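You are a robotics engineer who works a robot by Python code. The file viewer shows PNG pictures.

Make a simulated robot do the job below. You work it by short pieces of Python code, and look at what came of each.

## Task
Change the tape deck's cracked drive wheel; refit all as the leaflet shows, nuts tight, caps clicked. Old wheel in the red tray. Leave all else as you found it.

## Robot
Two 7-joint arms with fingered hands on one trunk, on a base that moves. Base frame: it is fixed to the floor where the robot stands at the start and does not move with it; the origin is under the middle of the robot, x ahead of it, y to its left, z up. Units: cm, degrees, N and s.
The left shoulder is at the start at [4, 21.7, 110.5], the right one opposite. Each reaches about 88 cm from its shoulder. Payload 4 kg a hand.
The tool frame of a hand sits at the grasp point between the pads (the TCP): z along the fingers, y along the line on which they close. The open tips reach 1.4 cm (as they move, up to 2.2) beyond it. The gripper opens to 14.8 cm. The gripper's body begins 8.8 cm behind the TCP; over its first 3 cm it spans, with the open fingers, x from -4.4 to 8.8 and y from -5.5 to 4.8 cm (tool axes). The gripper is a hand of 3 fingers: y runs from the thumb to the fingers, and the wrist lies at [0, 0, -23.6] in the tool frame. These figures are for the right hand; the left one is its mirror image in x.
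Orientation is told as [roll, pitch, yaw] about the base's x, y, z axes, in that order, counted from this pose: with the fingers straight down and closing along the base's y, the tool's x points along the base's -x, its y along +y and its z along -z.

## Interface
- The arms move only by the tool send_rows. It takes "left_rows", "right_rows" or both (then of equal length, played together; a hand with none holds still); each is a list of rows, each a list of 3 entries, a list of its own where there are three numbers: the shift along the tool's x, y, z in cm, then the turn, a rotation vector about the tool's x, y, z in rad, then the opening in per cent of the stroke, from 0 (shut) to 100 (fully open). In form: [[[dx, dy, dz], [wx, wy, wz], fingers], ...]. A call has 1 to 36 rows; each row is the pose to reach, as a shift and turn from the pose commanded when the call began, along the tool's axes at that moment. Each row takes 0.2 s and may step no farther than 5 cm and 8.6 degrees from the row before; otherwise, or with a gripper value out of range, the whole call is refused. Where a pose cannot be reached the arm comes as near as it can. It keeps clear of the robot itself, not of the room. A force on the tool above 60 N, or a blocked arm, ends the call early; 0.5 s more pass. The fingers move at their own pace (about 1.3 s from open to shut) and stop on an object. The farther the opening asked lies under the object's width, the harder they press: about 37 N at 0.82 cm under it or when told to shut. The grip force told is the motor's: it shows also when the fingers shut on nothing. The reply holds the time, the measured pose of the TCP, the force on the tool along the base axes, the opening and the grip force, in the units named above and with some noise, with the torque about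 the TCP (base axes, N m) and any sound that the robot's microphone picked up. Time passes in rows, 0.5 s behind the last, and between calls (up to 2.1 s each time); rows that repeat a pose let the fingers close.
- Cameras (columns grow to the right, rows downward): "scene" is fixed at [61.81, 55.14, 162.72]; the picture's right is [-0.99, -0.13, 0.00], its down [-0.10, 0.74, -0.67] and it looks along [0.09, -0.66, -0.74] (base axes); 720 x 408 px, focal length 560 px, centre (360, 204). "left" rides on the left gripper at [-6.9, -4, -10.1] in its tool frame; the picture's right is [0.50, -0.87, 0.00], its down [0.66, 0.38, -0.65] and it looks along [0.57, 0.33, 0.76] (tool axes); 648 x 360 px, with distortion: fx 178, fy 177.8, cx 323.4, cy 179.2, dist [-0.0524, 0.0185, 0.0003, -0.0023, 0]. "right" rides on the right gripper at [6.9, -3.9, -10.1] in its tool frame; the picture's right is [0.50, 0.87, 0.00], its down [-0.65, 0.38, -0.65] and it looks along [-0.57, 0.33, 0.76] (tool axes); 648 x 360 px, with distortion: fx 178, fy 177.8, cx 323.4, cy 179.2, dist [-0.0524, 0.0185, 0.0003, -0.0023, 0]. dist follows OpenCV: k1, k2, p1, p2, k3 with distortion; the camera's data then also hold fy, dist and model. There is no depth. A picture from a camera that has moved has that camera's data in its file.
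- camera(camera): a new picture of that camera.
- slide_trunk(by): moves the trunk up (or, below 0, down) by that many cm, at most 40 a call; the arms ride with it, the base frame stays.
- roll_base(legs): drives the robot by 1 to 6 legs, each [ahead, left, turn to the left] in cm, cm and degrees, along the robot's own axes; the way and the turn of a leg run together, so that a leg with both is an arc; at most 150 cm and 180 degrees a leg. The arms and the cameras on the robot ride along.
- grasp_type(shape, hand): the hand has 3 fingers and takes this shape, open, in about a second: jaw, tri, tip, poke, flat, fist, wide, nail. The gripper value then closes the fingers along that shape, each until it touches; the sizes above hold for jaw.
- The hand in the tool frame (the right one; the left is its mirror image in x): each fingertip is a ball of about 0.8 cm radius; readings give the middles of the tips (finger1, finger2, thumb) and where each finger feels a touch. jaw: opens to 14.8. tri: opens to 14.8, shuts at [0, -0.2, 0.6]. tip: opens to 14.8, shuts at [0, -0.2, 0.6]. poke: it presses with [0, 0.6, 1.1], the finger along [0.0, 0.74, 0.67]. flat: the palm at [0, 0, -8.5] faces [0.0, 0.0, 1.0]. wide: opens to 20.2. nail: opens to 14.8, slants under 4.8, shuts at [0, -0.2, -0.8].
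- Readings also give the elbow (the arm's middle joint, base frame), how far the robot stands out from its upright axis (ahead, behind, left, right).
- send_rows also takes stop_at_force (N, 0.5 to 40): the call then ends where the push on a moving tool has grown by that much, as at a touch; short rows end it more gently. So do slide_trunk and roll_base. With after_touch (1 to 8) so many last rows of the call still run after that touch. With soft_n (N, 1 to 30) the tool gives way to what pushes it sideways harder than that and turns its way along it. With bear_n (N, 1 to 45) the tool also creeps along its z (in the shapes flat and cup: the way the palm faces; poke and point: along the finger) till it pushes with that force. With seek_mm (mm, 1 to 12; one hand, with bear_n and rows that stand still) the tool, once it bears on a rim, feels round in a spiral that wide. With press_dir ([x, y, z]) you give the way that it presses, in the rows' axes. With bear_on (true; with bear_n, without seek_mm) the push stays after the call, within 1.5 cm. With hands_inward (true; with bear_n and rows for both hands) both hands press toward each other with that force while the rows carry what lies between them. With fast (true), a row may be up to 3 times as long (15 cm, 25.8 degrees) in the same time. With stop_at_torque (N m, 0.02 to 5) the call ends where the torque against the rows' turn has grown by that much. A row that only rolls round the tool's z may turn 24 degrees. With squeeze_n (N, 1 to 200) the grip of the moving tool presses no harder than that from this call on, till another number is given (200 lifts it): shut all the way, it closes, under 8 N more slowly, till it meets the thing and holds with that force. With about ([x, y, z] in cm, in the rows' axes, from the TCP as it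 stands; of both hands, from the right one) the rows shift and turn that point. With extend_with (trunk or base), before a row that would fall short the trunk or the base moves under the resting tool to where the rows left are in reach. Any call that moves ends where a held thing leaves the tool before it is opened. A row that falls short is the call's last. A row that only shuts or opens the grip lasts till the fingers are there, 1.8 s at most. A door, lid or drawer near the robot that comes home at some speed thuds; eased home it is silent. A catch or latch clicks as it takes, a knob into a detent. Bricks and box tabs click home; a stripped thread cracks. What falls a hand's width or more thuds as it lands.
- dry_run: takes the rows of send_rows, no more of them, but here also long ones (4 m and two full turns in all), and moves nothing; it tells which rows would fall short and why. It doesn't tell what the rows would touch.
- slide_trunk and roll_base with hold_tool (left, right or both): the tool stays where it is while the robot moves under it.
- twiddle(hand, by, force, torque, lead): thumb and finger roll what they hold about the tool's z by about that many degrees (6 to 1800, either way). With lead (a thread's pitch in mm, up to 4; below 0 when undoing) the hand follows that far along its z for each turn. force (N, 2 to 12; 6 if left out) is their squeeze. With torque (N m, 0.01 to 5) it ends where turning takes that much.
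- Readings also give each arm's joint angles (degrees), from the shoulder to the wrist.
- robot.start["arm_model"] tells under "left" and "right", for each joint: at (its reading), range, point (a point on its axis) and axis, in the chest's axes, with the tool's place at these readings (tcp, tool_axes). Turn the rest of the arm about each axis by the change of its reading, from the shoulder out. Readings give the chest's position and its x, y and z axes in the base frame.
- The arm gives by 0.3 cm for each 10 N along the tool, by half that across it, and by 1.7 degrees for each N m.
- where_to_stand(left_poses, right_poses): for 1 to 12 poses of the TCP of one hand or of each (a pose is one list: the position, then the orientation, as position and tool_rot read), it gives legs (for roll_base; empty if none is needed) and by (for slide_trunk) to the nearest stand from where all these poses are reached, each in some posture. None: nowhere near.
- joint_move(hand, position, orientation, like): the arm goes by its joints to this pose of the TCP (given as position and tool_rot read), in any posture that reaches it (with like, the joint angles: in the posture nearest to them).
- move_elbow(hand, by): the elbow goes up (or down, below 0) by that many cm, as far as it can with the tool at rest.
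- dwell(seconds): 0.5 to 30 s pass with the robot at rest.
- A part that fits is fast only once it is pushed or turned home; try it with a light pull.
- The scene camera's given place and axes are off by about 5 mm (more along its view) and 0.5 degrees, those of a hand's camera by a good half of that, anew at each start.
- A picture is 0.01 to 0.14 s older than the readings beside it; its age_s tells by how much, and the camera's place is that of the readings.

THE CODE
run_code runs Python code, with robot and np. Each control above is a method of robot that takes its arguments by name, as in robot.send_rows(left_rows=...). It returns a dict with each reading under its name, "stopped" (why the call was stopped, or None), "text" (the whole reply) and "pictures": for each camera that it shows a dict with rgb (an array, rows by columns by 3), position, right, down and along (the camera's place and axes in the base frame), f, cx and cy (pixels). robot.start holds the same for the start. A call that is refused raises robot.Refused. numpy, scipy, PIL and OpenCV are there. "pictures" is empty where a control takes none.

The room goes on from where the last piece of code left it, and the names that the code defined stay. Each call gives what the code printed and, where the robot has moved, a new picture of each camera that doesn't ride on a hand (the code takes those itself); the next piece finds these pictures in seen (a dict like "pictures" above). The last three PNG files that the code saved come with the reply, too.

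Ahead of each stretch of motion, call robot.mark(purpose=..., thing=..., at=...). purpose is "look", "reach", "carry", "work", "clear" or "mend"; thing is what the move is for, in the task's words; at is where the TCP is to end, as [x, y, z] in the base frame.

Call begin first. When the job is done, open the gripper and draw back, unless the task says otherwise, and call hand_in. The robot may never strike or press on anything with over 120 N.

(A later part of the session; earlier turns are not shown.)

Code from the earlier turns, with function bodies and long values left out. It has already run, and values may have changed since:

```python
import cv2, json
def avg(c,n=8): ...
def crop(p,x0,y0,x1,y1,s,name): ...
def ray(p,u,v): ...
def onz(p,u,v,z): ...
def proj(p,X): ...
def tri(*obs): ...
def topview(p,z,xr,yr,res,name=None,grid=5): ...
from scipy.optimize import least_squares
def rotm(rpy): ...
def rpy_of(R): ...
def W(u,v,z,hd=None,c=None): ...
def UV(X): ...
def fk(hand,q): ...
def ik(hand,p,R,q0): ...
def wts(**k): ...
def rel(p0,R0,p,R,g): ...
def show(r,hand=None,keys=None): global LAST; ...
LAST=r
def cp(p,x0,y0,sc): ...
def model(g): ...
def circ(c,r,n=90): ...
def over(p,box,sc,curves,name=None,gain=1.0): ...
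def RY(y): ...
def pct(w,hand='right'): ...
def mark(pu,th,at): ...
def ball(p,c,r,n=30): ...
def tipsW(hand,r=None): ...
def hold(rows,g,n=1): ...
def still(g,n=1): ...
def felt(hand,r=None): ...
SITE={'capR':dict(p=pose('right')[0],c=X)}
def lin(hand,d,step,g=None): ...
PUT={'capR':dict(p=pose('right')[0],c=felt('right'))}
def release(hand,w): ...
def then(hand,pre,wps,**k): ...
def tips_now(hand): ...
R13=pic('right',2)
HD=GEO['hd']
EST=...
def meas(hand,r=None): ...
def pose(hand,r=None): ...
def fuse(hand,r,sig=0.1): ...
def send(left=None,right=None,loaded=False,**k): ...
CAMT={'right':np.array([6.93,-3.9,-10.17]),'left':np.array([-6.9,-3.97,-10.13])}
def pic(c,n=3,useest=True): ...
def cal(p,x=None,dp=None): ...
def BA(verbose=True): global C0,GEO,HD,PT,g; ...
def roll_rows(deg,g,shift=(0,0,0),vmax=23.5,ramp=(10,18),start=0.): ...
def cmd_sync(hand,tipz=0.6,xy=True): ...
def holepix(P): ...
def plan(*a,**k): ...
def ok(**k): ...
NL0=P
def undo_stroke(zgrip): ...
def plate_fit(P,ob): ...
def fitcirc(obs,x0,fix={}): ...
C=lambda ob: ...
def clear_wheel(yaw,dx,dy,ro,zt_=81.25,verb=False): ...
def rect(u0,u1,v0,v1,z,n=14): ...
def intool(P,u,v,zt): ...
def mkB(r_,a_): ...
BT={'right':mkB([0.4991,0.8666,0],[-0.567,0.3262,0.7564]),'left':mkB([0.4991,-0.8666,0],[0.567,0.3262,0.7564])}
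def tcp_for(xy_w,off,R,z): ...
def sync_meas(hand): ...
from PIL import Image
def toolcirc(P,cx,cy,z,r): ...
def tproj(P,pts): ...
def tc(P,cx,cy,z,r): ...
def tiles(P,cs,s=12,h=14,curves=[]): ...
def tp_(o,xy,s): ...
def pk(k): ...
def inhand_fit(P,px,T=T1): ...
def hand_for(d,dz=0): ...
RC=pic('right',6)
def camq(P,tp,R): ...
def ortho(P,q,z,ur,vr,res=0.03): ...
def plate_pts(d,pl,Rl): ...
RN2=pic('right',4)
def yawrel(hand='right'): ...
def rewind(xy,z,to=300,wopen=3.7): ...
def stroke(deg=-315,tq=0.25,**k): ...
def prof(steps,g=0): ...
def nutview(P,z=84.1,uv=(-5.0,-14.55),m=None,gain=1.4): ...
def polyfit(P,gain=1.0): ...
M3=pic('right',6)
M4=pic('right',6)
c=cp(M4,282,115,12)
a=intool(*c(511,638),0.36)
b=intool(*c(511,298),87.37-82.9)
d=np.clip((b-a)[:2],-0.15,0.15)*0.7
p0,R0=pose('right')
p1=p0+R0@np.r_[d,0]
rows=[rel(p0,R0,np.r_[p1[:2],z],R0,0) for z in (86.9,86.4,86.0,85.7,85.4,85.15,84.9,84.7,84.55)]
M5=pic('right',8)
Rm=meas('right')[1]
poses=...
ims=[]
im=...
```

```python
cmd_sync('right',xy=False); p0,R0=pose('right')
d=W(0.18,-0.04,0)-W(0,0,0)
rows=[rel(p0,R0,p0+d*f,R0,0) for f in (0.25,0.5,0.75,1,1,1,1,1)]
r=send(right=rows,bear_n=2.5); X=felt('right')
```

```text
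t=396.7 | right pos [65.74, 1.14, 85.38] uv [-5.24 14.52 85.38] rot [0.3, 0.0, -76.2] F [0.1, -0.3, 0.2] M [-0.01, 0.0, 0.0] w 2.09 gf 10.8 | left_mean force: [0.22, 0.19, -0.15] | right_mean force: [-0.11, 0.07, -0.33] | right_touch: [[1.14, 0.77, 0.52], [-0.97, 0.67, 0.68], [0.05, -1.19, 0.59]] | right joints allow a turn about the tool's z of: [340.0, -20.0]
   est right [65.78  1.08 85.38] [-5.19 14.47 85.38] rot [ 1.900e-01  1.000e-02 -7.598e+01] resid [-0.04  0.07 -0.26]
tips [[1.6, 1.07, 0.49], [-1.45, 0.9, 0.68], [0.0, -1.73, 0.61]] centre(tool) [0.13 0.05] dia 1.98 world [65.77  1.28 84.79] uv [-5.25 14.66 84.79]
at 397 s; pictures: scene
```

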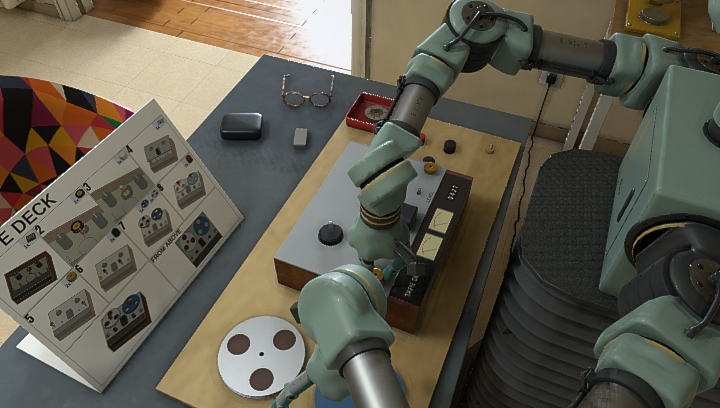

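```python
p0,R0=pose('right')
rows=[rel(p0,R0,np.r_[p0[:2],z],R0,0) for z in (85.2,85.0,84.85,84.7,84.55)]
r=send(right=rows,stop_at_force=3); X=felt('right')
M6=pic('right',5)
im=np.hstack([over(P,(282,125,362,205),9,[],gain=1.3) for P in (M5,M6)]); Image.fromarray(im).save('a.png')
```

```text
t=398.2 | STOPPED: stopped in row 5 (right hand): the force on the tool changed by as much as was asked; the commanded pose now lies on the row's line, as far along as the tool got | right pos [65.96, 1.09, 84.77] uv [-5.02 14.53 84.77] rot [0.2, -0.1, -76.2] F [0.4, -1.7, -1.9] M [-0.06, -0.02, -0.01] w 2.22 gf 11.2 | right_touch: [[1.21, 0.68, 0.46], [-1.03, 0.65, 0.69], [0.17, -1.21, 0.54]] | right joints allow a turn about the tool's z of: [340.0, -20.0] | stopped in row 5 (right hand): the force on the tool changed by as much as was asked; the commanded pose now lies on the row's line, as far along as the tool got
   est right [65.8   1.09 84.77] [-5.17 14.48 84.77] rot [ 2.000e-01 -2.000e-02 -7.603e+01] resid [0.18 0.01 0.22]
tips [[1.79, 1.04, 0.53], [-1.45, 0.9, 0.68], [-0.02, -1.75, 0.43]] centre(tool) [0.21 0.08] dia 2.1 world [65.99  1.31 84.22] uv [-5.04 14.75 84.22]
at 398 s; pictures: scene, a.png
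```

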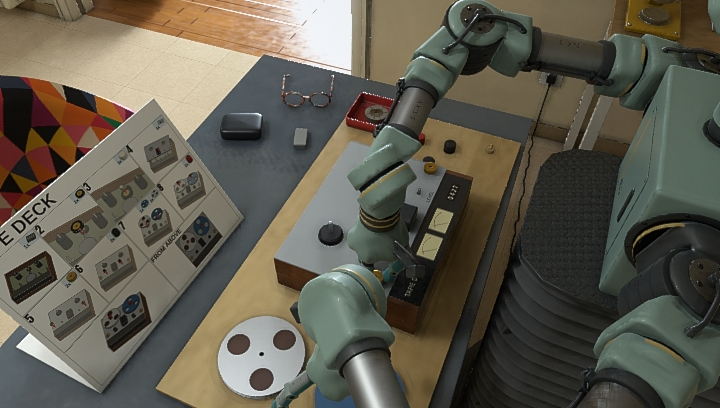

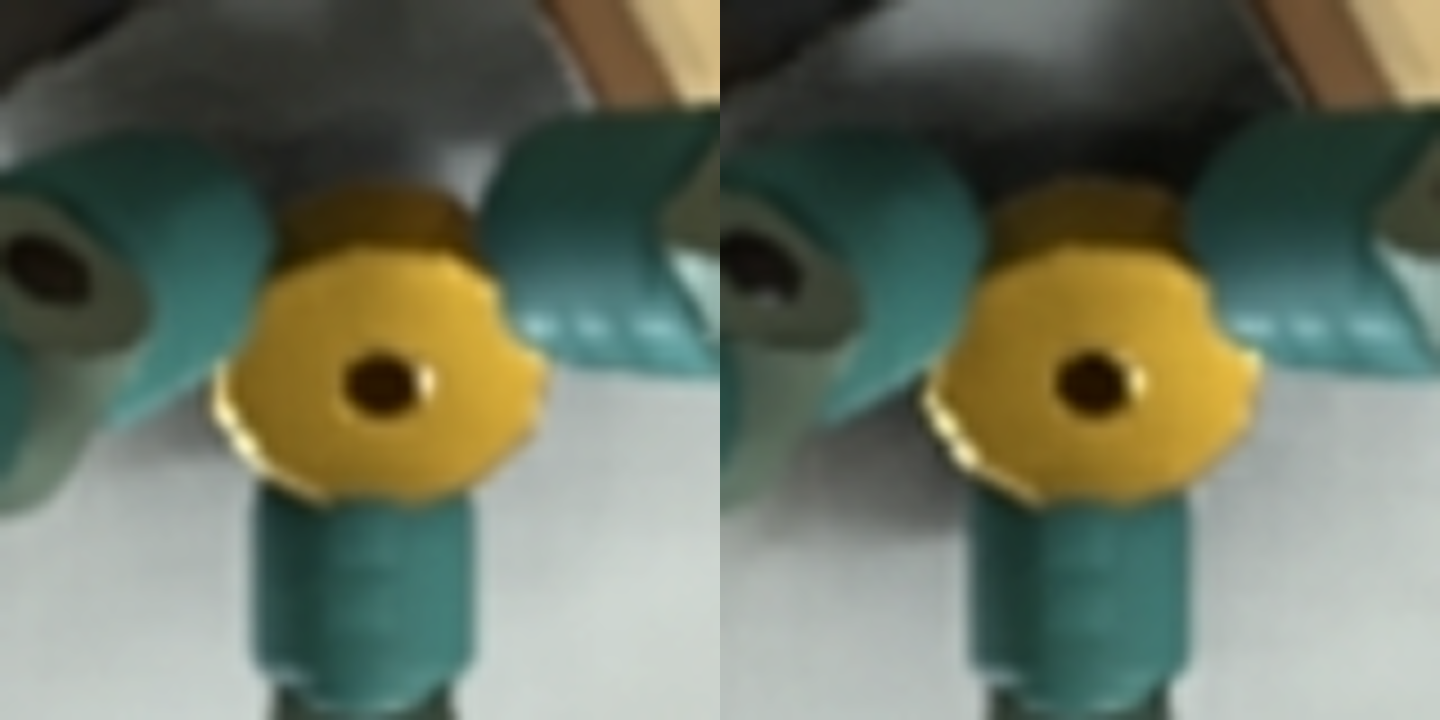

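```python
cmd_sync('right'); p0,R0=pose('right'); print(p0)
stL=np.array([65.97,1.18,0]); sh=R0.T@(np.r_[stL[:2],p0[2]]-p0); print(sh)
mark('work','second brass nut',np.r_[stL[:2],84.5])
rows=[[[float(x) for x in sh],[0,0,float(np.radians(8))],0.]]+roll_rows(-307,0,shift=sh,start=-8.,ramp=(16,))
ok(right=rows)
r=send(right=rows,bear_n=3,stop_at_torque=0.25); X=felt('right')
Ms=[pic('right',3)]
for z in (84.68,84.62):
    if r.get('stopped'): break
    r=rewind(stL,z); r=stroke(); Ms.append(pic('right',3))
im=np.hstack([over(P,(282,125,362,205),6,[],gain=1.0) for P in Ms]); Image.fromarray(im).save('a.png')
```

```text
[65.86242891  1.01424443 84.81314593]
[0.13489428 0.14439451 0.00045275]
t=402.4 | right pos [66.0, 1.0, 84.59] uv [-4.95 14.45 84.59] rot [-0.1, -0.5, -31.4] F [-0.1, -3.3, 3.8] M [0.0, 0.05, 0.03] w 2.19 gf 16.2 | right_touch: [[1.2, 0.7, 0.48], [-0.9, 0.71, 0.48], [0.2, -1.25, 0.45]] | right joints allow a turn about the tool's z of: [30.0, -340.0]
   est right [65.97  1.17 84.59] [-5.03 14.61 84.59] rot [  0.13  -0.15 -31.03] resid [ 0.03 -0.18 -0.22]
tips [[1.79, 1.04, 0.53], [-1.35, 0.87, 0.47], [-0.02, -1.75, 0.43]] centre(tool) [0.27 0.04] dia 2.04 world [65.8   1.18 84.11] uv [-5.2  14.57 84.11]
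rewind from -15 shift [ 0.    0.01 -0.2 ]
t=409.8 | right pos [65.9, 1.21, 84.69] uv [-5.11 14.63 84.69] rot [0.2, 0.0, -75.6] F [0.0, 0.6, -0.1] M [-0.01, 0.01, 0.02] w 2.48 gf 10.8 | right_touch: [[1.09, 0.65, 0.5], [-1.13, 0.8, 0.5], [0.04, -1.4, 0.5]] | right joints allow a turn about the tool's z of: [350.0, -20.0]
   est right [65.96  1.19 84.68] [-5.05 14.62 84.68] rot [ 2.000e-01 -1.000e-02 -7.555e+01] resid [-0.07  0.03  0.01]
tips [[1.47, 0.88, 0.48], [-1.64, 0.84, 0.47], [-0.06, -1.86, 0.53]] centre(tool) [-0.07 -0.06] dia 2.01 world [65.87  1.13 84.2 ] uv [-5.12 14.54 84.2 ]
t=413.9 | right pos [65.92, 1.22, 84.61] uv [-5.09 14.64 84.61] rot [-0.3, -0.2, -30.6] F [0.3, -1.2, 2.8] M [0.02, -0.03, 0.02] w 2.43 gf 15.5 | right_touch: [[1.15, 0.67, 0.5], [-1.08, 0.69, 0.52], [0.09, -1.17, 0.56]] | right joints allow a turn about the tool's z of: [10.0, -340.0]
   est right [65.95  1.19 84.61] [-5.05 14.62 84.61] rot [  0.13  -0.15 -30.55] resid [-0.04  0.03 -0.07]
rewind from -15 shift [-0.02  0.   -0.2 ]
t=419.6 | right pos [65.9, 1.17, 84.64] uv [-5.1  14.59 84.64] rot [-0.2, -0.1, -75.3] F [-0.5, -0.8, 0.0] M [0.03, 0.01, 0.06] w 2.13 gf 11.2 | right_touch: [[1.03, 0.71, 0.5], [-1.06, 0.77, 0.5], [0.09, -1.33, 0.61]] | right joints allow a turn about the tool's z of: [350.0, -20.0]
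   est right [65.96  1.18 84.62] [-5.04 14.61 84.62] rot [ 1.000e-01 -4.000e-02 -7.548e+01] resid [-0.07 -0.01  0.02]
tips [[1.53, 0.89, 0.51], [-1.64, 0.84, 0.47], [-0.01, -1.83, 0.62]] centre(tool) [-0.04 -0.02] dia 2.03 world [65.89  1.12 84.11] uv [-5.09 14.54 84.11]
t=423.8 | right pos [66.03, 1.06, 84.51] uv [-4.94 14.52 84.51] rot [-0.1, -0.3, -30.6] F [-0.1, -2.3, 3.5] M [-0.1, 0.02, 0.08] w 2.07 gf 16.1 | right_touch: [[1.18, 0.74, 0.56], [-1.02, 0.72, 0.49], [0.08, -1.37, 0.81]] | right joints allow a turn about the tool's z of: [10.0, -340.0]
   est right [65.96  1.17 84.51] [-5.04 14.61 84.51] rot [  0.04  -0.09 -30.48] resid [ 0.07 -0.12 -0.11]
at 424 s; pictures: scene, a.png
```

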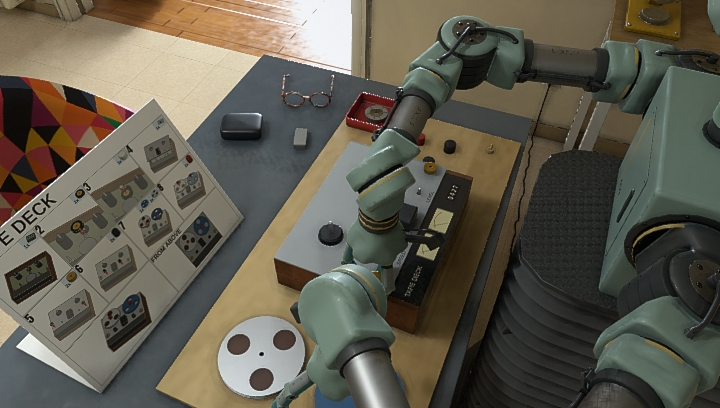

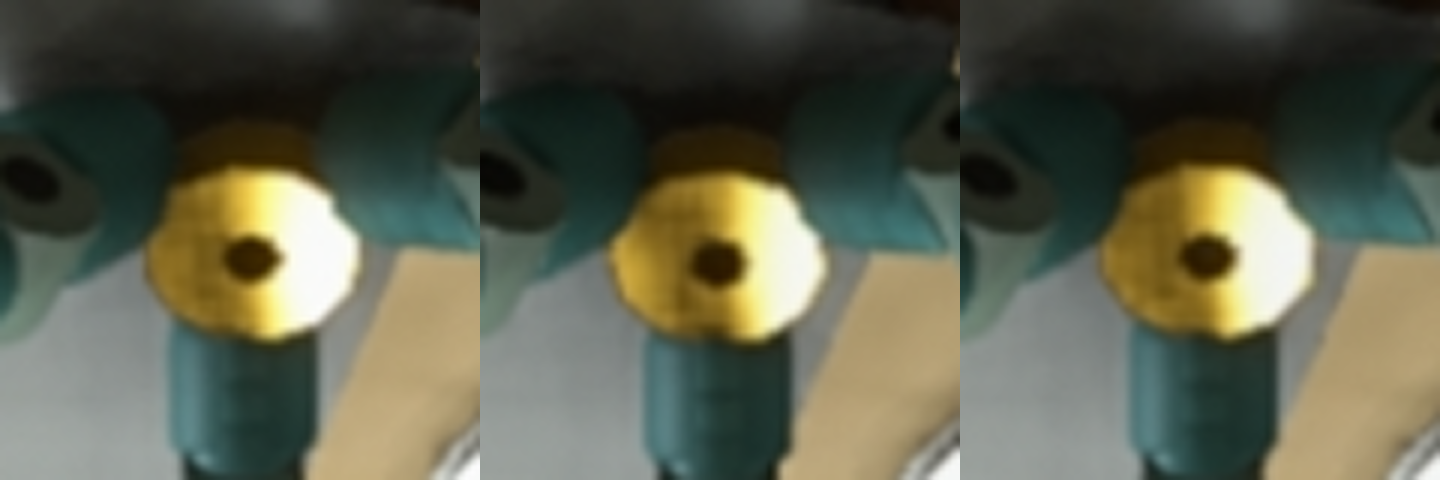

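```python
def rewind(xy,z,to=300,wopen=3.7,**k):
    cmd_sync('right',xy=False); p0,R0=pose('right'); y=yawrel(); sh=R0.T@(np.r_[xy[:2],z]-p0); g=pct(wopen)
    rows=still(g)+[[[float(x) for x in sh],[0,0,float(-np.radians(8))],g]]+roll_rows(to-y-8,g,shift=sh,start=8.,ramp=(16,))
    rows=hold(rows,0); print('rewind from',round(y),'shift',sh.round(2)); ok(right=rows)
    r=send(right=rows,**k); felt('right'); return r
r=rewind(np.array([65.94,1.15]),84.55,to=305,squeeze_n=32)
MA=pic('right',6); MA['meas']=meas('right')
steps=[10,18,23.5,23.5,23.5,23.5,23.5,20,16,13,11]+[9]*4+[7]*11
print(sum(steps))
r=send(right=prof(steps),stop_at_torque=0.34); felt('right')
EST['right']['R']=meas('right')[1]; print(yawrel())
MB=pic('right',8); MB['meas']=meas('right')
Image.fromarray(np.hstack([nutview(P,uv=(-5.05,14.6),gain=1.2) for P in (MA,MB)]+[nutview(NL0,uv=(-5.05,14.6),m=(NL0['tcp'],NL0['R']),gain=1.2)])).save('a.png'); print(UV(NL0['tcp']))
```

```text
rewind from -15 shift [ 0.   -0.03 -0.35]
t=429.8 | right pos [65.99, 1.12, 84.52] uv [-5.   14.56 84.52] rot [0.0, 0.0, -70.4] F [-2.1, -2.8, -0.1] M [0.02, -0.03, 0.02] w 2.12 gf 32.0 | right_touch: [[1.14, 0.69, 0.52], [-1.06, 0.57, 0.43], [0.07, -1.26, 0.43]] | right joints allow a turn about the tool's z of: [330.0, -20.0]
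   est right [65.94  1.15 84.55] [-5.05 14.58 84.55] rot [ 9.000e-02 -4.000e-02 -7.053e+01] resid [ 0.05 -0.03 -0.03]
tips [[1.62, 0.88, 0.49], [-1.46, 0.69, 0.54], [0.05, -1.62, 0.5]] centre(tool) [0.12 0.08] dia 1.8 world [66.02  1.26 84.01] uv [-5.01 14.71 84.01]
318.5
t=435.6 | right pos [65.72, 1.31, 84.51] uv [-5.31 14.68 84.51] rot [-0.1, -0.1, -28.5] F [-4.1, -1.4, 0.0] M [-0.06, -0.1, 0.32] w 2.11 gf 31.8 | right_touch: [[0.88, 0.63, 0.37], [-1.26, 0.82, 0.44], [-0.14, -1.06, 0.51]] | right joints allow a turn about the tool's z of: [10.0, -330.0]
   est right [65.93  1.15 84.55] [-5.06 14.58 84.55] rot [  0.04  -0.1  -29.03] resid [-0.22  0.16 -0.04]
tips [[1.37, 0.65, 0.35], [-1.58, 1.01, 0.46], [0.0, -1.57, 0.55]] centre(tool) [-0.2   0.08] dia 1.73 world [65.93  1.29 84.06] uv [-5.1  14.71 84.06]
-12.965424244275095
[-5.04 14.65 84.5 ]
at 436 s; pictures: scene, a.png
```

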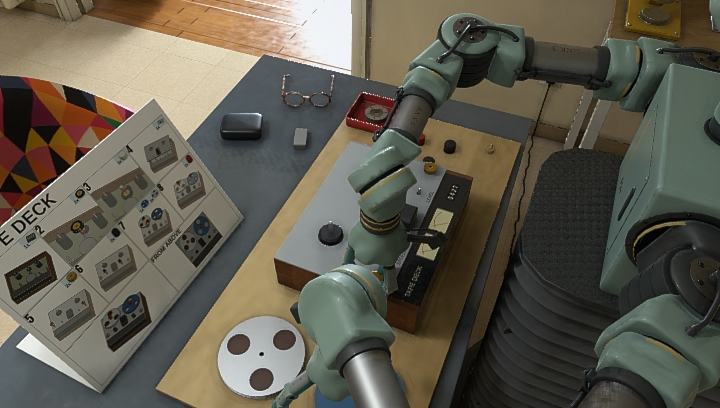

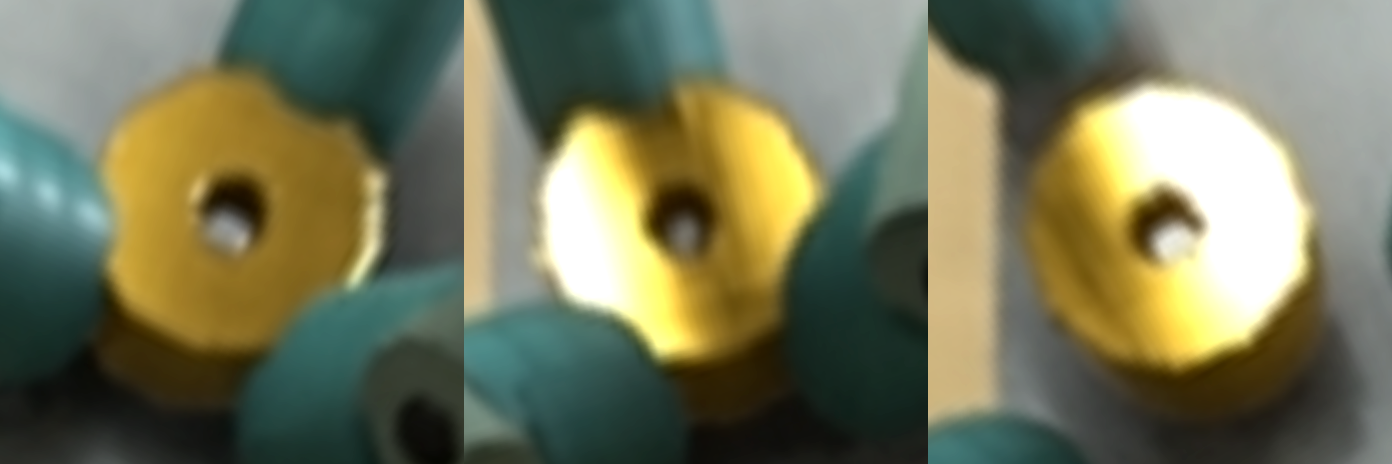

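```python
rows=prof([3,3,3,3])
print(robot.dry_run(right_rows=rows)['text'][:300])
try: ok(right=rows)
except Exception as e: rows=prof([3,3,3])
r=send(right=rows,stop_at_torque=0.13); felt('right')
EST['right']['R']=meas('right')[1]; print(yawrel())
MC=pic('right',8); MC['meas']=meas('right')
Image.fromarray(np.hstack([nutview(P,uv=(-5.05,14.6),gain=1.0) for P in (MB,MC)])).save('a.png')
```

```text
every row is in reach
right fingertips at the last pose, as now bent (base frame): [[65.3, 2.7, 84.2], [67.8, 0.9, 84.1], [64.9, 0.0, 84.1]]
t=437.0 | right pos [65.51, 1.55, 84.52] uv [-5.57 14.85 84.52] rot [-0.1, -0.1, -40.6] F [-7.4, 2.4, -0.7] M [0.0, -0.01, 0.25] w 2.1 gf 32.1 | right_touch: [[0.51, 1.0, 0.39], [-1.73, 0.29, 0.59], [-0.21, -1.24, 0.46]] | right joints allow a turn about the tool's z of: [20.0, -350.0]
   est right [65.92  1.17 84.55] [-5.08 14.59 84.55] rot [ -0.08  -0.12 -40.5 ] resid [-0.42  0.4  -0.03]
tips [[0.96, 1.23, 0.4], [-2.14, 0.51, 0.63], [0.0, -1.57, 0.55]] centre(tool) [-0.42  0.14] dia 1.92 world [65.92  1.38 83.99] uv [-5.13 14.8  83.99]
-25.065424244275086
at 437 s; pictures: scene, a.png
```

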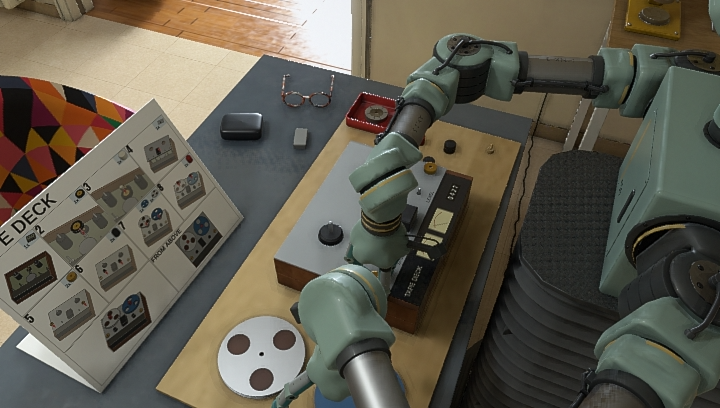

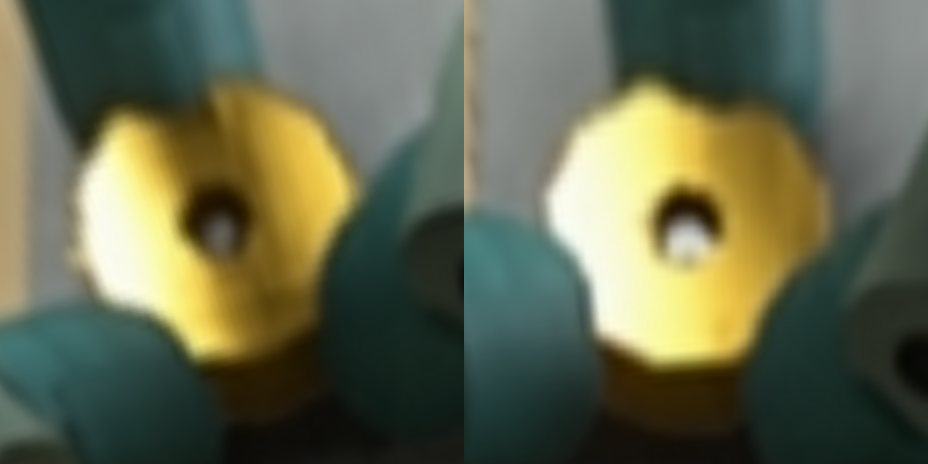

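```python
cmd_sync('right',xy=True); p0,R0=pose('right'); print(p0)
g_=pct(3.7); sh=R0.T@(np.r_[65.95,1.2,84.52]-p0); print(sh)
rows=still(g_)+[[[float(x) for x in sh],[0,0,float(-np.radians(a))],g_] for a in (8,24,42,54,60)]
r=send(right=rows)
MD=pic('right',10); MD['meas']=meas('right')
r=send(right=still(0),squeeze_n=34); felt('right')
r=send(right=prof([3]*14),stop_at_torque=0.36); felt('right')
EST['right']['R']=meas('right')[1]; print(yawrel())
ME=pic('right',10); ME['meas']=meas('right')
Image.fromarray(np.hstack([nutview(P,uv=(-5.05,14.6),gain=1.0) for P in (MD,ME)])).save('a.png')
```

```text
[65.89771006  1.18090839 84.62607747]
[-0.02709274  0.0487098   0.10604006]
t=440.3 | right pos [65.88, 1.28, 84.66] uv [-5.15 14.69 84.66] rot [-0.1, -0.1, 19.2] F [0.0, -0.5, 0.8] M [0.01, -0.01, 0.02] w 3.81 gf 0.1 | right joints allow a turn about the tool's z of: [60.0, -290.0]
   est right [65.94  1.22 84.55] [-5.08 14.64 84.55] rot [-0.13  0.   19.35] resid [-0.07  0.08  0.14]
t=441.9 | right pos [65.93, 1.28, 84.42] uv [-5.1  14.7  84.42] rot [-0.1, -0.1, 19.0] F [0.9, 1.4, 0.4] M [-0.01, -0.01, 0.05] w 2.33 gf 28.5 | left_mean force: [-0.06, 0.09, 0.26] | right_mean force: [0.22, 0.25, -0.05] | right_touch: [[1.0, 0.54, 0.54], [-1.21, 0.65, 0.5], [-0.03, -1.36, 0.54]] | right joints allow a turn about the tool's z of: [60.0, -290.0]
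   est right [65.93  1.23 84.53] [-5.08 14.65 84.53] rot [-0.12 -0.02 19.26] resid [-0.01  0.06 -0.13]
tips [[1.51, 0.91, 0.54], [-1.5, 0.95, 0.5], [-0.08, -1.72, 0.48]] centre(tool) [-0.01  0.03] dia 1.91 world [65.93  1.31 83.91] uv [-5.11 14.73 83.91]
t=445.1 | STOPPED: stopped in row 8 (right hand): the torque grew by the amount asked; the commanded pose is now the measured one | right pos [66.23, 1.12, 84.56] uv [-4.77 14.63 84.56] rot [-0.2, -0.5, -1.4] F [2.9, -1.3, 0.2] M [0.03, 0.09, 0.34] w 2.33 gf 34.6 | right_touch: [[1.54, 0.47, 0.51], [-0.76, 0.57, 0.41], [0.2, -1.17, 0.41]] | right joints allow a turn about the tool's z of: [40.0, -310.0] | stopped in row 8 (right hand): the torque grew by the amount asked; the commanded pose is now the measured one
   est right [65.94  1.22 84.56] [-5.07 14.65 84.56] rot [ -0.07  -0.1  -22.74] resid [ 0.3  -0.11  0.03]
tips [[1.9, 0.72, 0.54], [-1.24, 0.78, 0.39], [-0.06, -1.64, 0.4]] centre(tool) [0.32 0.04] dia 1.85 world [65.92  1.17 84.11] uv [-5.08 14.59 84.11]
14.13457575572491
at 445 s; pictures: scene, a.png
```

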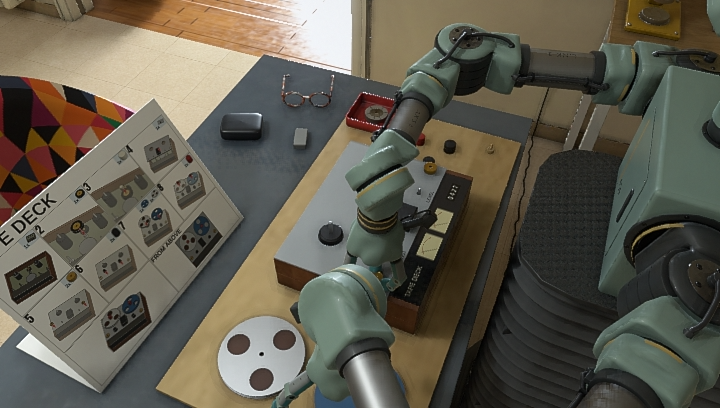

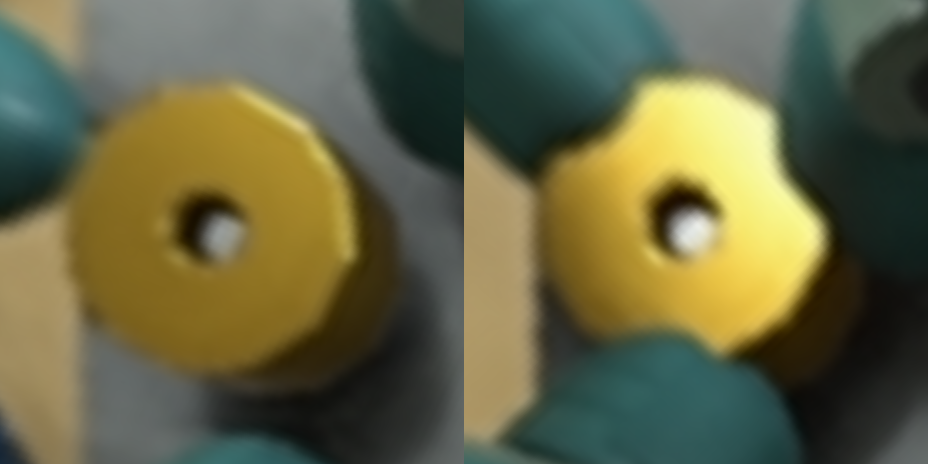

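```python
for k in ['R3','R4','R5','R6','R7','R8','R9','R10','R11','R12','R13','R14','R15','R16','R17','R18','R19','R20']:
    P=globals()[k]
    if 'tcp' in P: print(k,UV(P['tcp']),round((rpy_of(P['R'])[2]-HD+40)%360-40))
a=over(RN2,(230,150,420,250),5,[],gain=2.5); b=over(RC,(180,90,370,190),5,[],gain=2.0)
Image.fromarray(np.vstack([a,b])).save('a.png')
```

```text
at 445 s; pictures: a.png
```

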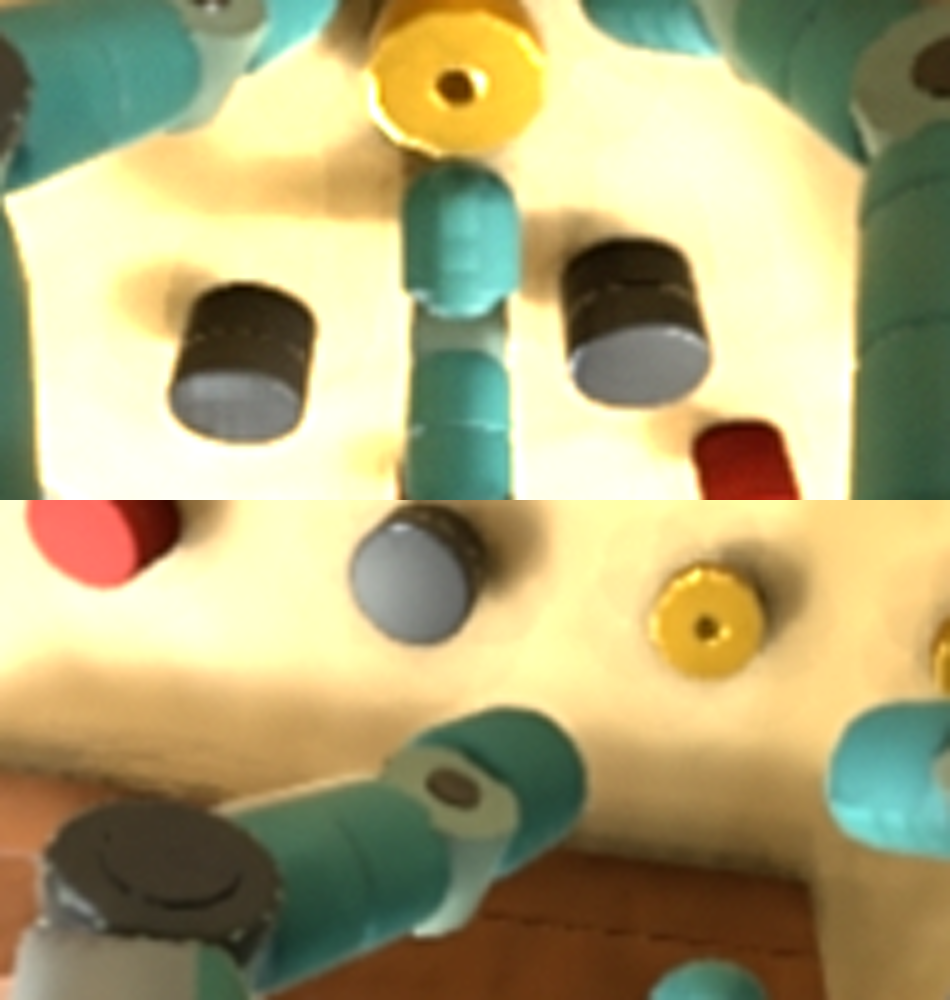

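```python
ca=cp(RN2,230,150,5); cb=cp(RC,180,90,5)
X,e=tri(C(ca(640,365)),C(cb(413,84))); print('knobR',UV(X),e)
for z in (X[2],76.1,76.3): print(z,UV(onz(*C(ca(640,365)),z)),UV(onz(*C(ca(237,405)),z)))
for k in ['R13','R14','R15','R16','R17','R18','R19','R20']:
    P=globals()[k]; A=np.stack([P['right'],P['down'],P['along']],1); Rt=A@BT['right']; tp=P['position']-Rt@CAMT['right']
    print(k,UV(tp),round((rpy_of(Rt)[2]-HD+40)%360-40))
print(UV(PUT['knobR']['c']),UV(PUT['knobL']['c']),UV(SITE['knobR']['c']),UV(SITE['knobL']['c']))
```

```text
knobR [ -2.18 -24.53  76.09] [0.01, 0.01]
76.09 [ -2.19 -24.53  76.09] [ -4.96 -31.91  76.09]
76.1 [ -2.2  -24.53  76.1 ] [ -4.97 -31.9   76.1 ]
76.3 [ -2.48 -24.44  76.3 ] [ -5.19 -31.66  76.3 ]
R13 [-4.83 -8.23 84.44] 0
R14 [-4.8  -8.04 88.12] 0
R15 [ -2.08 -24.45  75.56] 0
R16 [-4.91  7.89 84.59] 20
R17 [-5.05  8.   84.55] 20
R18 [-5.02  8.04 89.14] 20
R19 [ -4.83 -31.72  75.85] 0
R20 [ -4.86 -14.58  84.47] 0
[ -2.39 -24.34  75.12] [ -4.81 -31.41  75.44] [-4.97 -7.87 84.06] [-5.04  8.14 83.98]
at 445 s; pictures: none, as the robot has not moved
```

```python
sync_meas('right'); p0,R0=pose('right'); print(UV(p0))
kr=W(-2.2,-24.52,0)
pre=still(pct(4.1))
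rows=then('right',pre,[dict(p=np.r_[p0[:2],89.6],v=2.8,b=2.5),dict(p=W(-2.4,-22.8,89),R=RY(0),b=3.5),dict(p=kr+[0,0,80],g=pct(4.2),v=3.0)],vend=0.8)
print(len(rows),np.array([UV(p0+R0@np.array(r_[0])) for r_ in rows]).round(1).tolist()); ok(right=rows)
mark('reach','black knob',kr+[0,0,75.9])
r=send(right=rows,squeeze_n=22)
K0=pic('right',6)
p0,R0=pose('right'); cmd=cmd_sync('right',xy=False); print(UV(cmd))
zt_=0.5*(meas('right')[0][2]+cmd[2])-76.1; a=R0.T@(np.r_[kr[:2],76.1]-p0)
Image.fromarray(over(K0,(292,110,352,170),14,[tc(K0,a[0],a[1],zt_,1.3),tc(K0,a[0],a[1],zt_+1.85,1.3)],gain=1.8)).save('a.png'); print(a,zt_)
```

```text
[-4.8  14.65 84.52]
17 [[-4.8, 14.6, 84.5], [-4.8, 14.6, 85.7], [-4.8, 14.5, 88.0], [-4.7, 13.4, 89.4], [-4.5, 10.5, 89.5], [-4.3, 6.3, 89.5], [-4.0, 1.8, 89.4], [-3.7, -2.7, 89.3], [-3.4, -7.2, 89.2], [-3.1, -11.7, 89.2], [-2.8, -16.1, 89.1], [-2.6, -19.8, 89.0], [-2.4, -21.9, 88.3], [-2.4, -23.1, 86.7], [-2.3, -23.8, 83.9], [-2.2, -24.3, 81.4], [-2.2, -24.5, 80.0]]
t=450.5 | right pos [57.9, -37.22, 80.04] uv [ -2.52 -24.54  80.04] rot [0.3, -0.2, -16.1] F [0.4, -1.0, -0.2] M [0.0, 0.04, 0.01] w 4.26 gf 0.0 | right joints allow a turn about the tool's z of: [70.0, -310.0]
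   est right [ 58.07 -37.26  80.02] [ -2.34 -24.53  80.02] rot [  0.07  -0.05 -15.68] resid [-0.32  0.07  0.04]
[ -2.49 -24.52  79.91]
[-0.1411175   0.00468687  3.91804184] 3.875032371546979
at 451 s; pictures: scene, a.png
```

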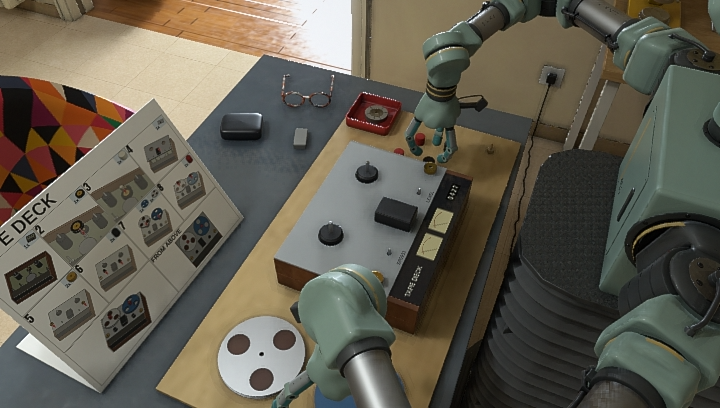

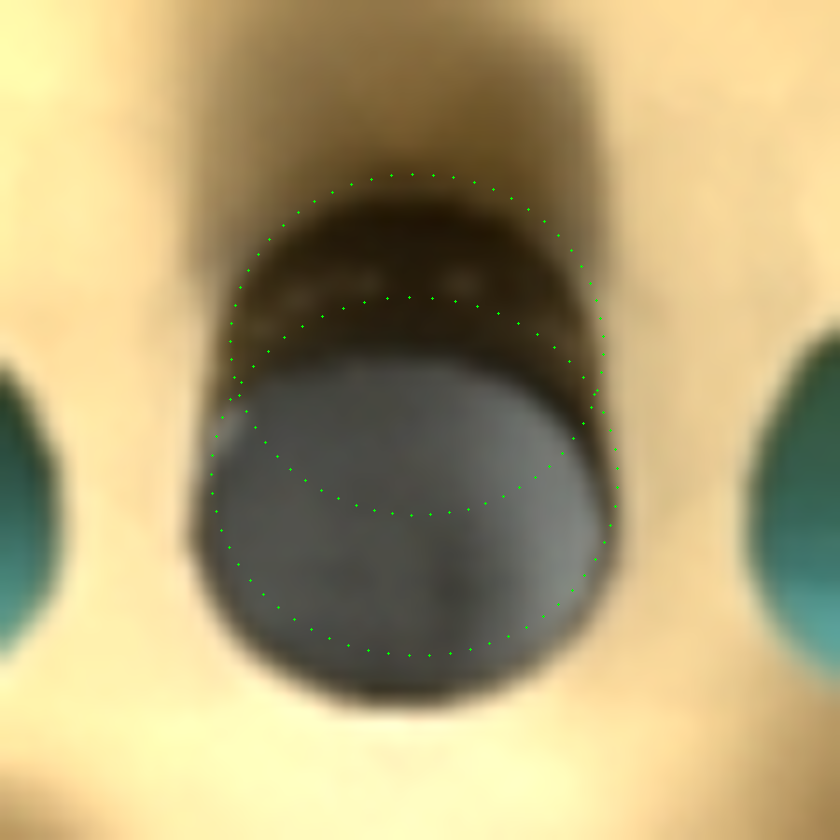

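```python
def cylfit(P,box,sc,zbase,near_base,near_top,far_top,left,right,x0=(0,0,2,1.3),fixh=None):
    q=cal(P,dp=np.zeros(6))
    def ext(x):
        h=x[2] if fixh is None else fixh
        T=(proj(q,tproj(P,circ([x[0],x[1],zbase-h],x[3],360)))+.5-box[:2])*sc; B=(proj(q,tproj(P,circ([x[0],x[1],zbase],x[3],360)))+.5-box[:2])*sc
        v=np.array([B[:,1].min(),T[:,1].min(),T[:,1].max(),T[:,0].min(),T[:,0].max()]); o=np.array([np.nan if t is None else t for t in (near_base,near_top,far_top,left,right)],float)
        return np.r_[(v-o)[~np.isnan(o)]/sc,0.001*(x[2]-x0[2])]
    o=least_squares(ext,np.array(x0,float)); print('x,y,h,r',o.x.round(2),'res',o.fun.round(2)); return o.x
kf=cylfit(K0,(292,110),14,79.97-74.25,200,352,708,192,622)
```

```text
x,y,h,r [-0.36  0.07  2.15  1.34] res [ 0.   -0.34  0.37  0.31 -0.31  0.  ]
at 451 s; pictures: none, as the robot has not moved
```

```python
cmd_sync('right'); p0,R0=pose('right')
tgt=p0+R0@np.array([kf[0],kf[1],0]); tgt[2]=76.0
rr=plan('right',[dict(p=np.r_[tgt[:2],78.8],b=0.5),dict(p=tgt,R=RY(0))],vmax=1.0,vend=0.3)
r=send(right=rr)
K1=pic('right',4)
r=send(right=still(0),squeeze_n=22); X=felt('right'); zpick=meas('right')[0][2]
K2=pic('right',4)
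im=np.hstack([over(P,(282,125,362,205),9,[],gain=1.6) for P in (K1,K2)]); Image.fromarray(im).save('a.png')
def toolcentre(hand='right'):
    T=np.array(LAST[hand+'_fingertips']); A=np.c_[2*T[:,:2],np.ones(3)]; return np.linalg.solve(A,(T[:,:2]**2).sum(1))[:2]
off=toolcentre()
assert LAST['right_gripper_force']>8 and LAST['right_width']>1.8 and np.linalg.norm(off)<0.35
p0,R0=pose('right'); shR=W(-5.0,-7.97,0)
hov=tcp_for(shR,off,RY(0),88.6)
rows=plan('right',[dict(p=p0+[0,0,12.8],v=3.4,b=4),dict(p=np.r_[hov[:2],89.2],b=2),dict(p=hov,R=RY(0))],vmax=3.8)
print(np.array([UV(p0+R0@np.array(r_[0])) for r_ in rows]).round(1).tolist()); ok(right=rows)
mark('carry','black knob',np.r_[hov[:2],84.7])
r=send(right=rows); X=felt('right')
K3=pic('right',6)
Image.fromarray(over(K3,(282,115,362,195),12,[],gain=1.4)).save('b.png')
```

```text
t=452.1 | right pos [58.33, -37.19, 76.05] uv [ -2.12 -24.4   76.05] rot [0.2, -0.2, -16.2] F [0.3, 0.1, -0.2] M [0.0, 0.0, -0.03] w 4.26 gf 0.1 | right joints allow a turn about the tool's z of: [70.0, -310.0]
   est right [ 58.3  -37.23  76.01] [ -2.13 -24.44  76.01] rot [  0.05  -0.05 -15.7 ] resid [0.03 0.05 0.05]
t=453.5 | right pos [58.31, -37.19, 76.01] uv [ -2.14 -24.4   76.01] rot [0.2, -0.1, -16.2] F [0.0, -0.1, 0.2] M [0.0, -0.02, 0.01] w 2.39 gf 21.8 | left_mean force: [0.02, -0.39, 0.08] | right_mean force: [-0.2, -0.25, 0.17] | right_touch: [[1.2, 0.78, 0.23], [-1.26, 0.69, 0.32], [0.08, -1.31, 0.51]] | right joints allow a turn about the tool's z of: [70.0, -310.0]
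   est right [ 58.31 -37.22  76.01] [ -2.13 -24.44  76.01] rot [  0.09  -0.06 -15.83] resid [ 0.01  0.04 -0.  ]
tips [[1.61, 0.94, 0.5], [-1.61, 0.95, 0.43], [0.01, -1.71, 0.49]] centre(tool) [-0.    0.11] dia 2.03 world [ 58.34 -37.09  75.54] uv [ -2.13 -24.3   75.54]
[[-2.1, -24.4, 77.3], [-2.1, -24.4, 79.8], [-2.1, -24.4, 83.2], [-2.2, -24.3, 86.3], [-2.3, -23.3, 88.0], [-2.6, -21.5, 88.8], [-3.2, -18.1, 89.0], [-3.9, -14.3, 89.0], [-4.5, -10.8, 89.1], [-4.9, -8.5, 89.2], [-5.0, -8.1, 88.6]]
t=456.2 | right pos [60.03, -20.61, 88.6] uv [-4.92 -7.97 88.6 ] rot [-0.2, 0.1, -15.8] F [-0.1, -0.2, -0.2] M [-0.04, 0.0, 0.01] w 2.49 gf 21.8 | right_touch: [[1.28, 0.65, 0.27], [-1.08, 0.84, 0.35], [0.08, -1.19, 0.33]] | right joints allow a turn about the tool's z of: [60.0, -320.0]
   est right [ 59.94 -20.68  88.6 ] [-4.99 -8.05 88.6 ] rot [ -0.05   0.03 -15.6 ] resid [ 0.11  0.08 -0.  ]
tips [[1.69, 0.89, 0.42], [-1.41, 1.03, 0.38], [0.01, -1.71, 0.49]] centre(tool) [0.1  0.07] dia 1.97 world [ 59.95 -20.51  88.17] uv [-5.02 -7.89 88.17]
at 456 s; pictures: scene, a.png, b.png
```

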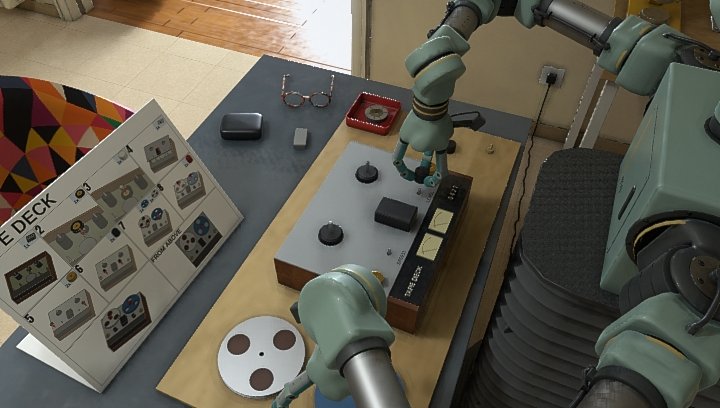

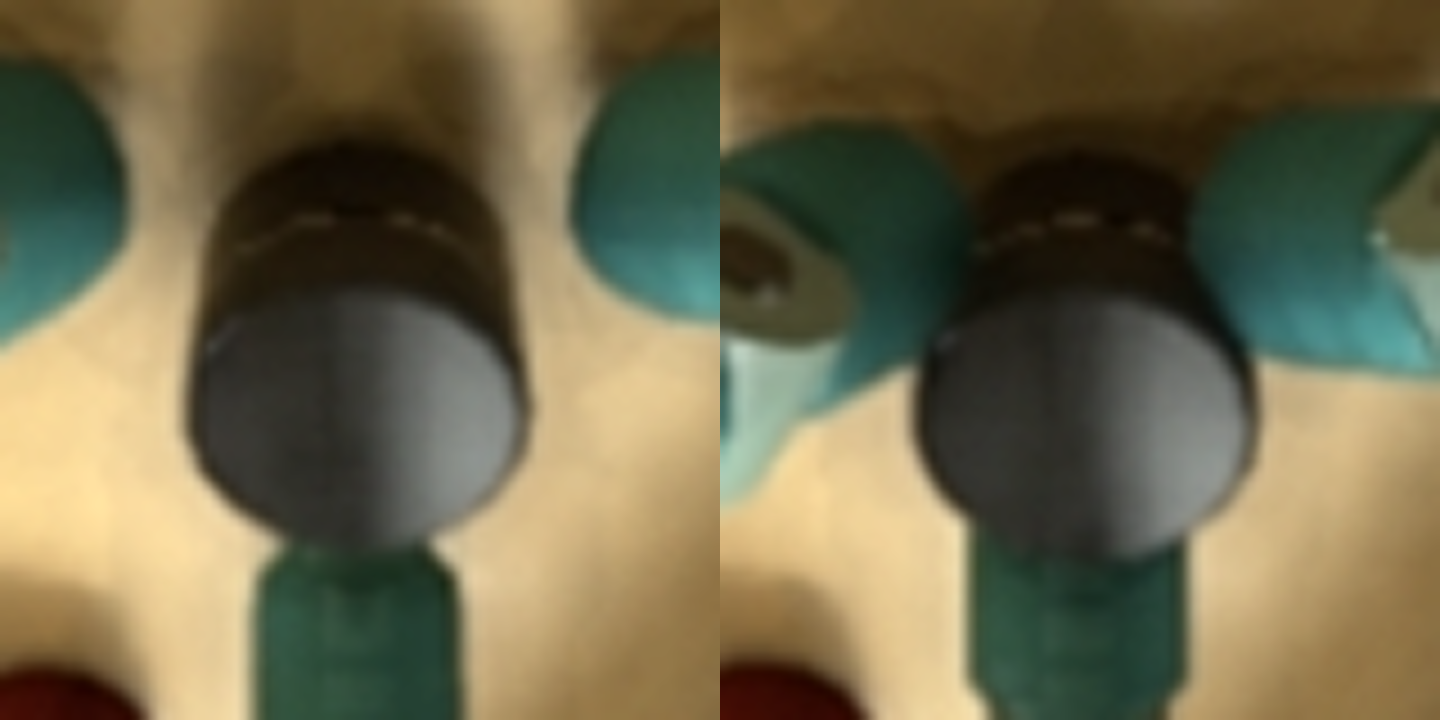

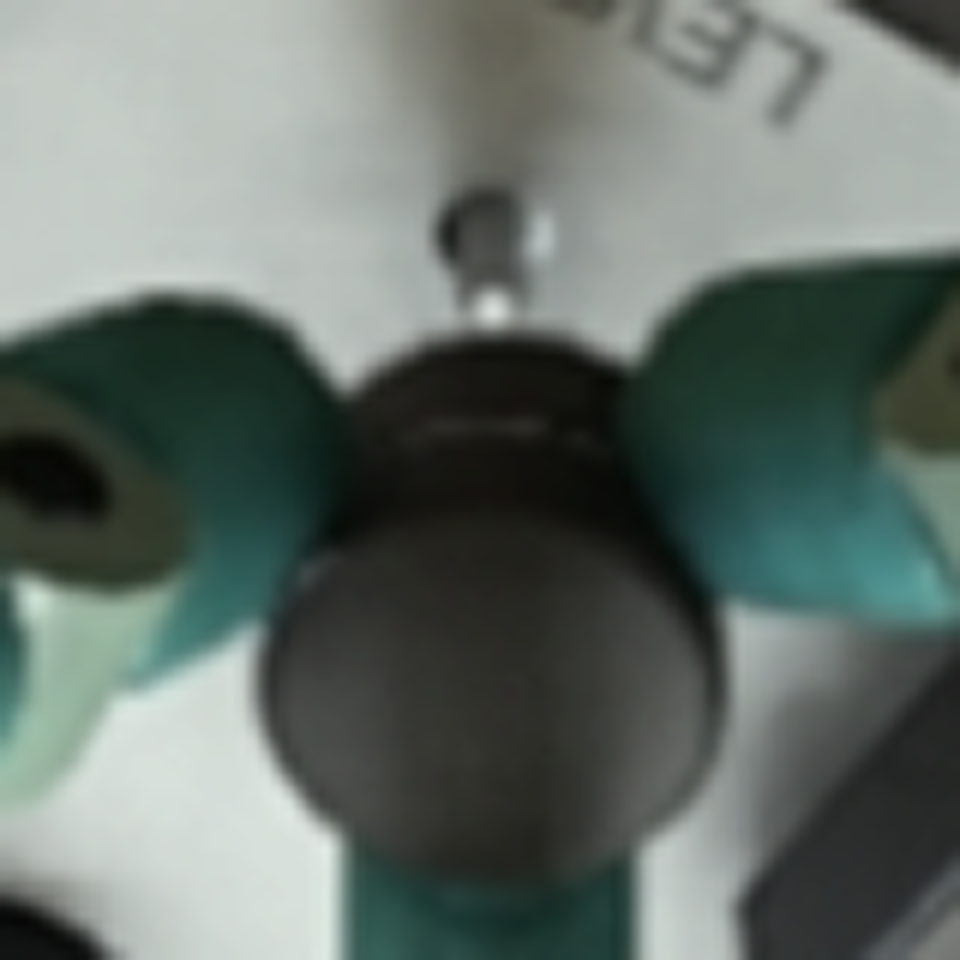

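```python
kf3=cylfit(K3,(282,115),12,1.76,330,505,893,256,728)
c=cp(K3,282,115,12)
print('base',intool(*c(492,232),5.7).round(2),'top',intool(*c(492,308),4.3).round(2))
```

```text
x,y,h,r [-0.12  0.15  2.05  1.44] res [ 0.    0.51 -0.59 -0.42  0.42  0.  ]
base [0.01 0.06 5.7 ] top [0.07 0.02 4.3 ]
at 456 s; pictures: none, as the robot has not moved
```

```python
p0,R0=pose('right')
p1=p0+R0@np.array([0.02,-0.06,0])
mark('work','black knob',np.r_[p1[:2],84.7])
rows=[rel(p0,R0,np.r_[p1[:2],z],R0,0) for z in (88.1,87.6,87.1,86.6,86.25,85.95,85.65,85.35,85.05,84.8,84.6,84.45,84.3)]
r=send(right=rows,stop_at_force=9,squeeze_n=28); X=felt('right')
K4=pic('right',5)
im=np.hstack([over(P,(282,125,362,205),9,[],gain=1.6) for P in (K4,R13)]); Image.fromarray(im).save('a.png')
```

```text
t=459.3 | right pos [59.94, -20.73, 84.42] uv [-4.97 -8.11 84.42] rot [-0.3, 0.0, -15.8] F [0.5, -1.0, 5.2] M [-0.06, 0.04, 0.0] w 2.48 gf 27.9 | right_touch: [[1.26, 0.65, 0.48], [-1.02, 0.81, 0.31], [0.09, -1.31, 0.38]] | right joints allow a turn about the tool's z of: [50.0, -320.0] | heard: snap
   est right [ 59.91 -20.73  84.3 ] [-5.01 -8.11 84.3 ] rot [ -0.05   0.03 -15.6 ] resid [ 0.03 -0.    0.12]
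tips [[1.62, 0.88, 0.49], [-1.48, 0.96, 0.41], [0.08, -1.68, 0.39]] centre(tool) [0.05 0.08] dia 1.93 world [ 59.92 -20.64  83.99] uv [-5.02 -8.03 83.99]
at 459 s; pictures: scene, a.png
```

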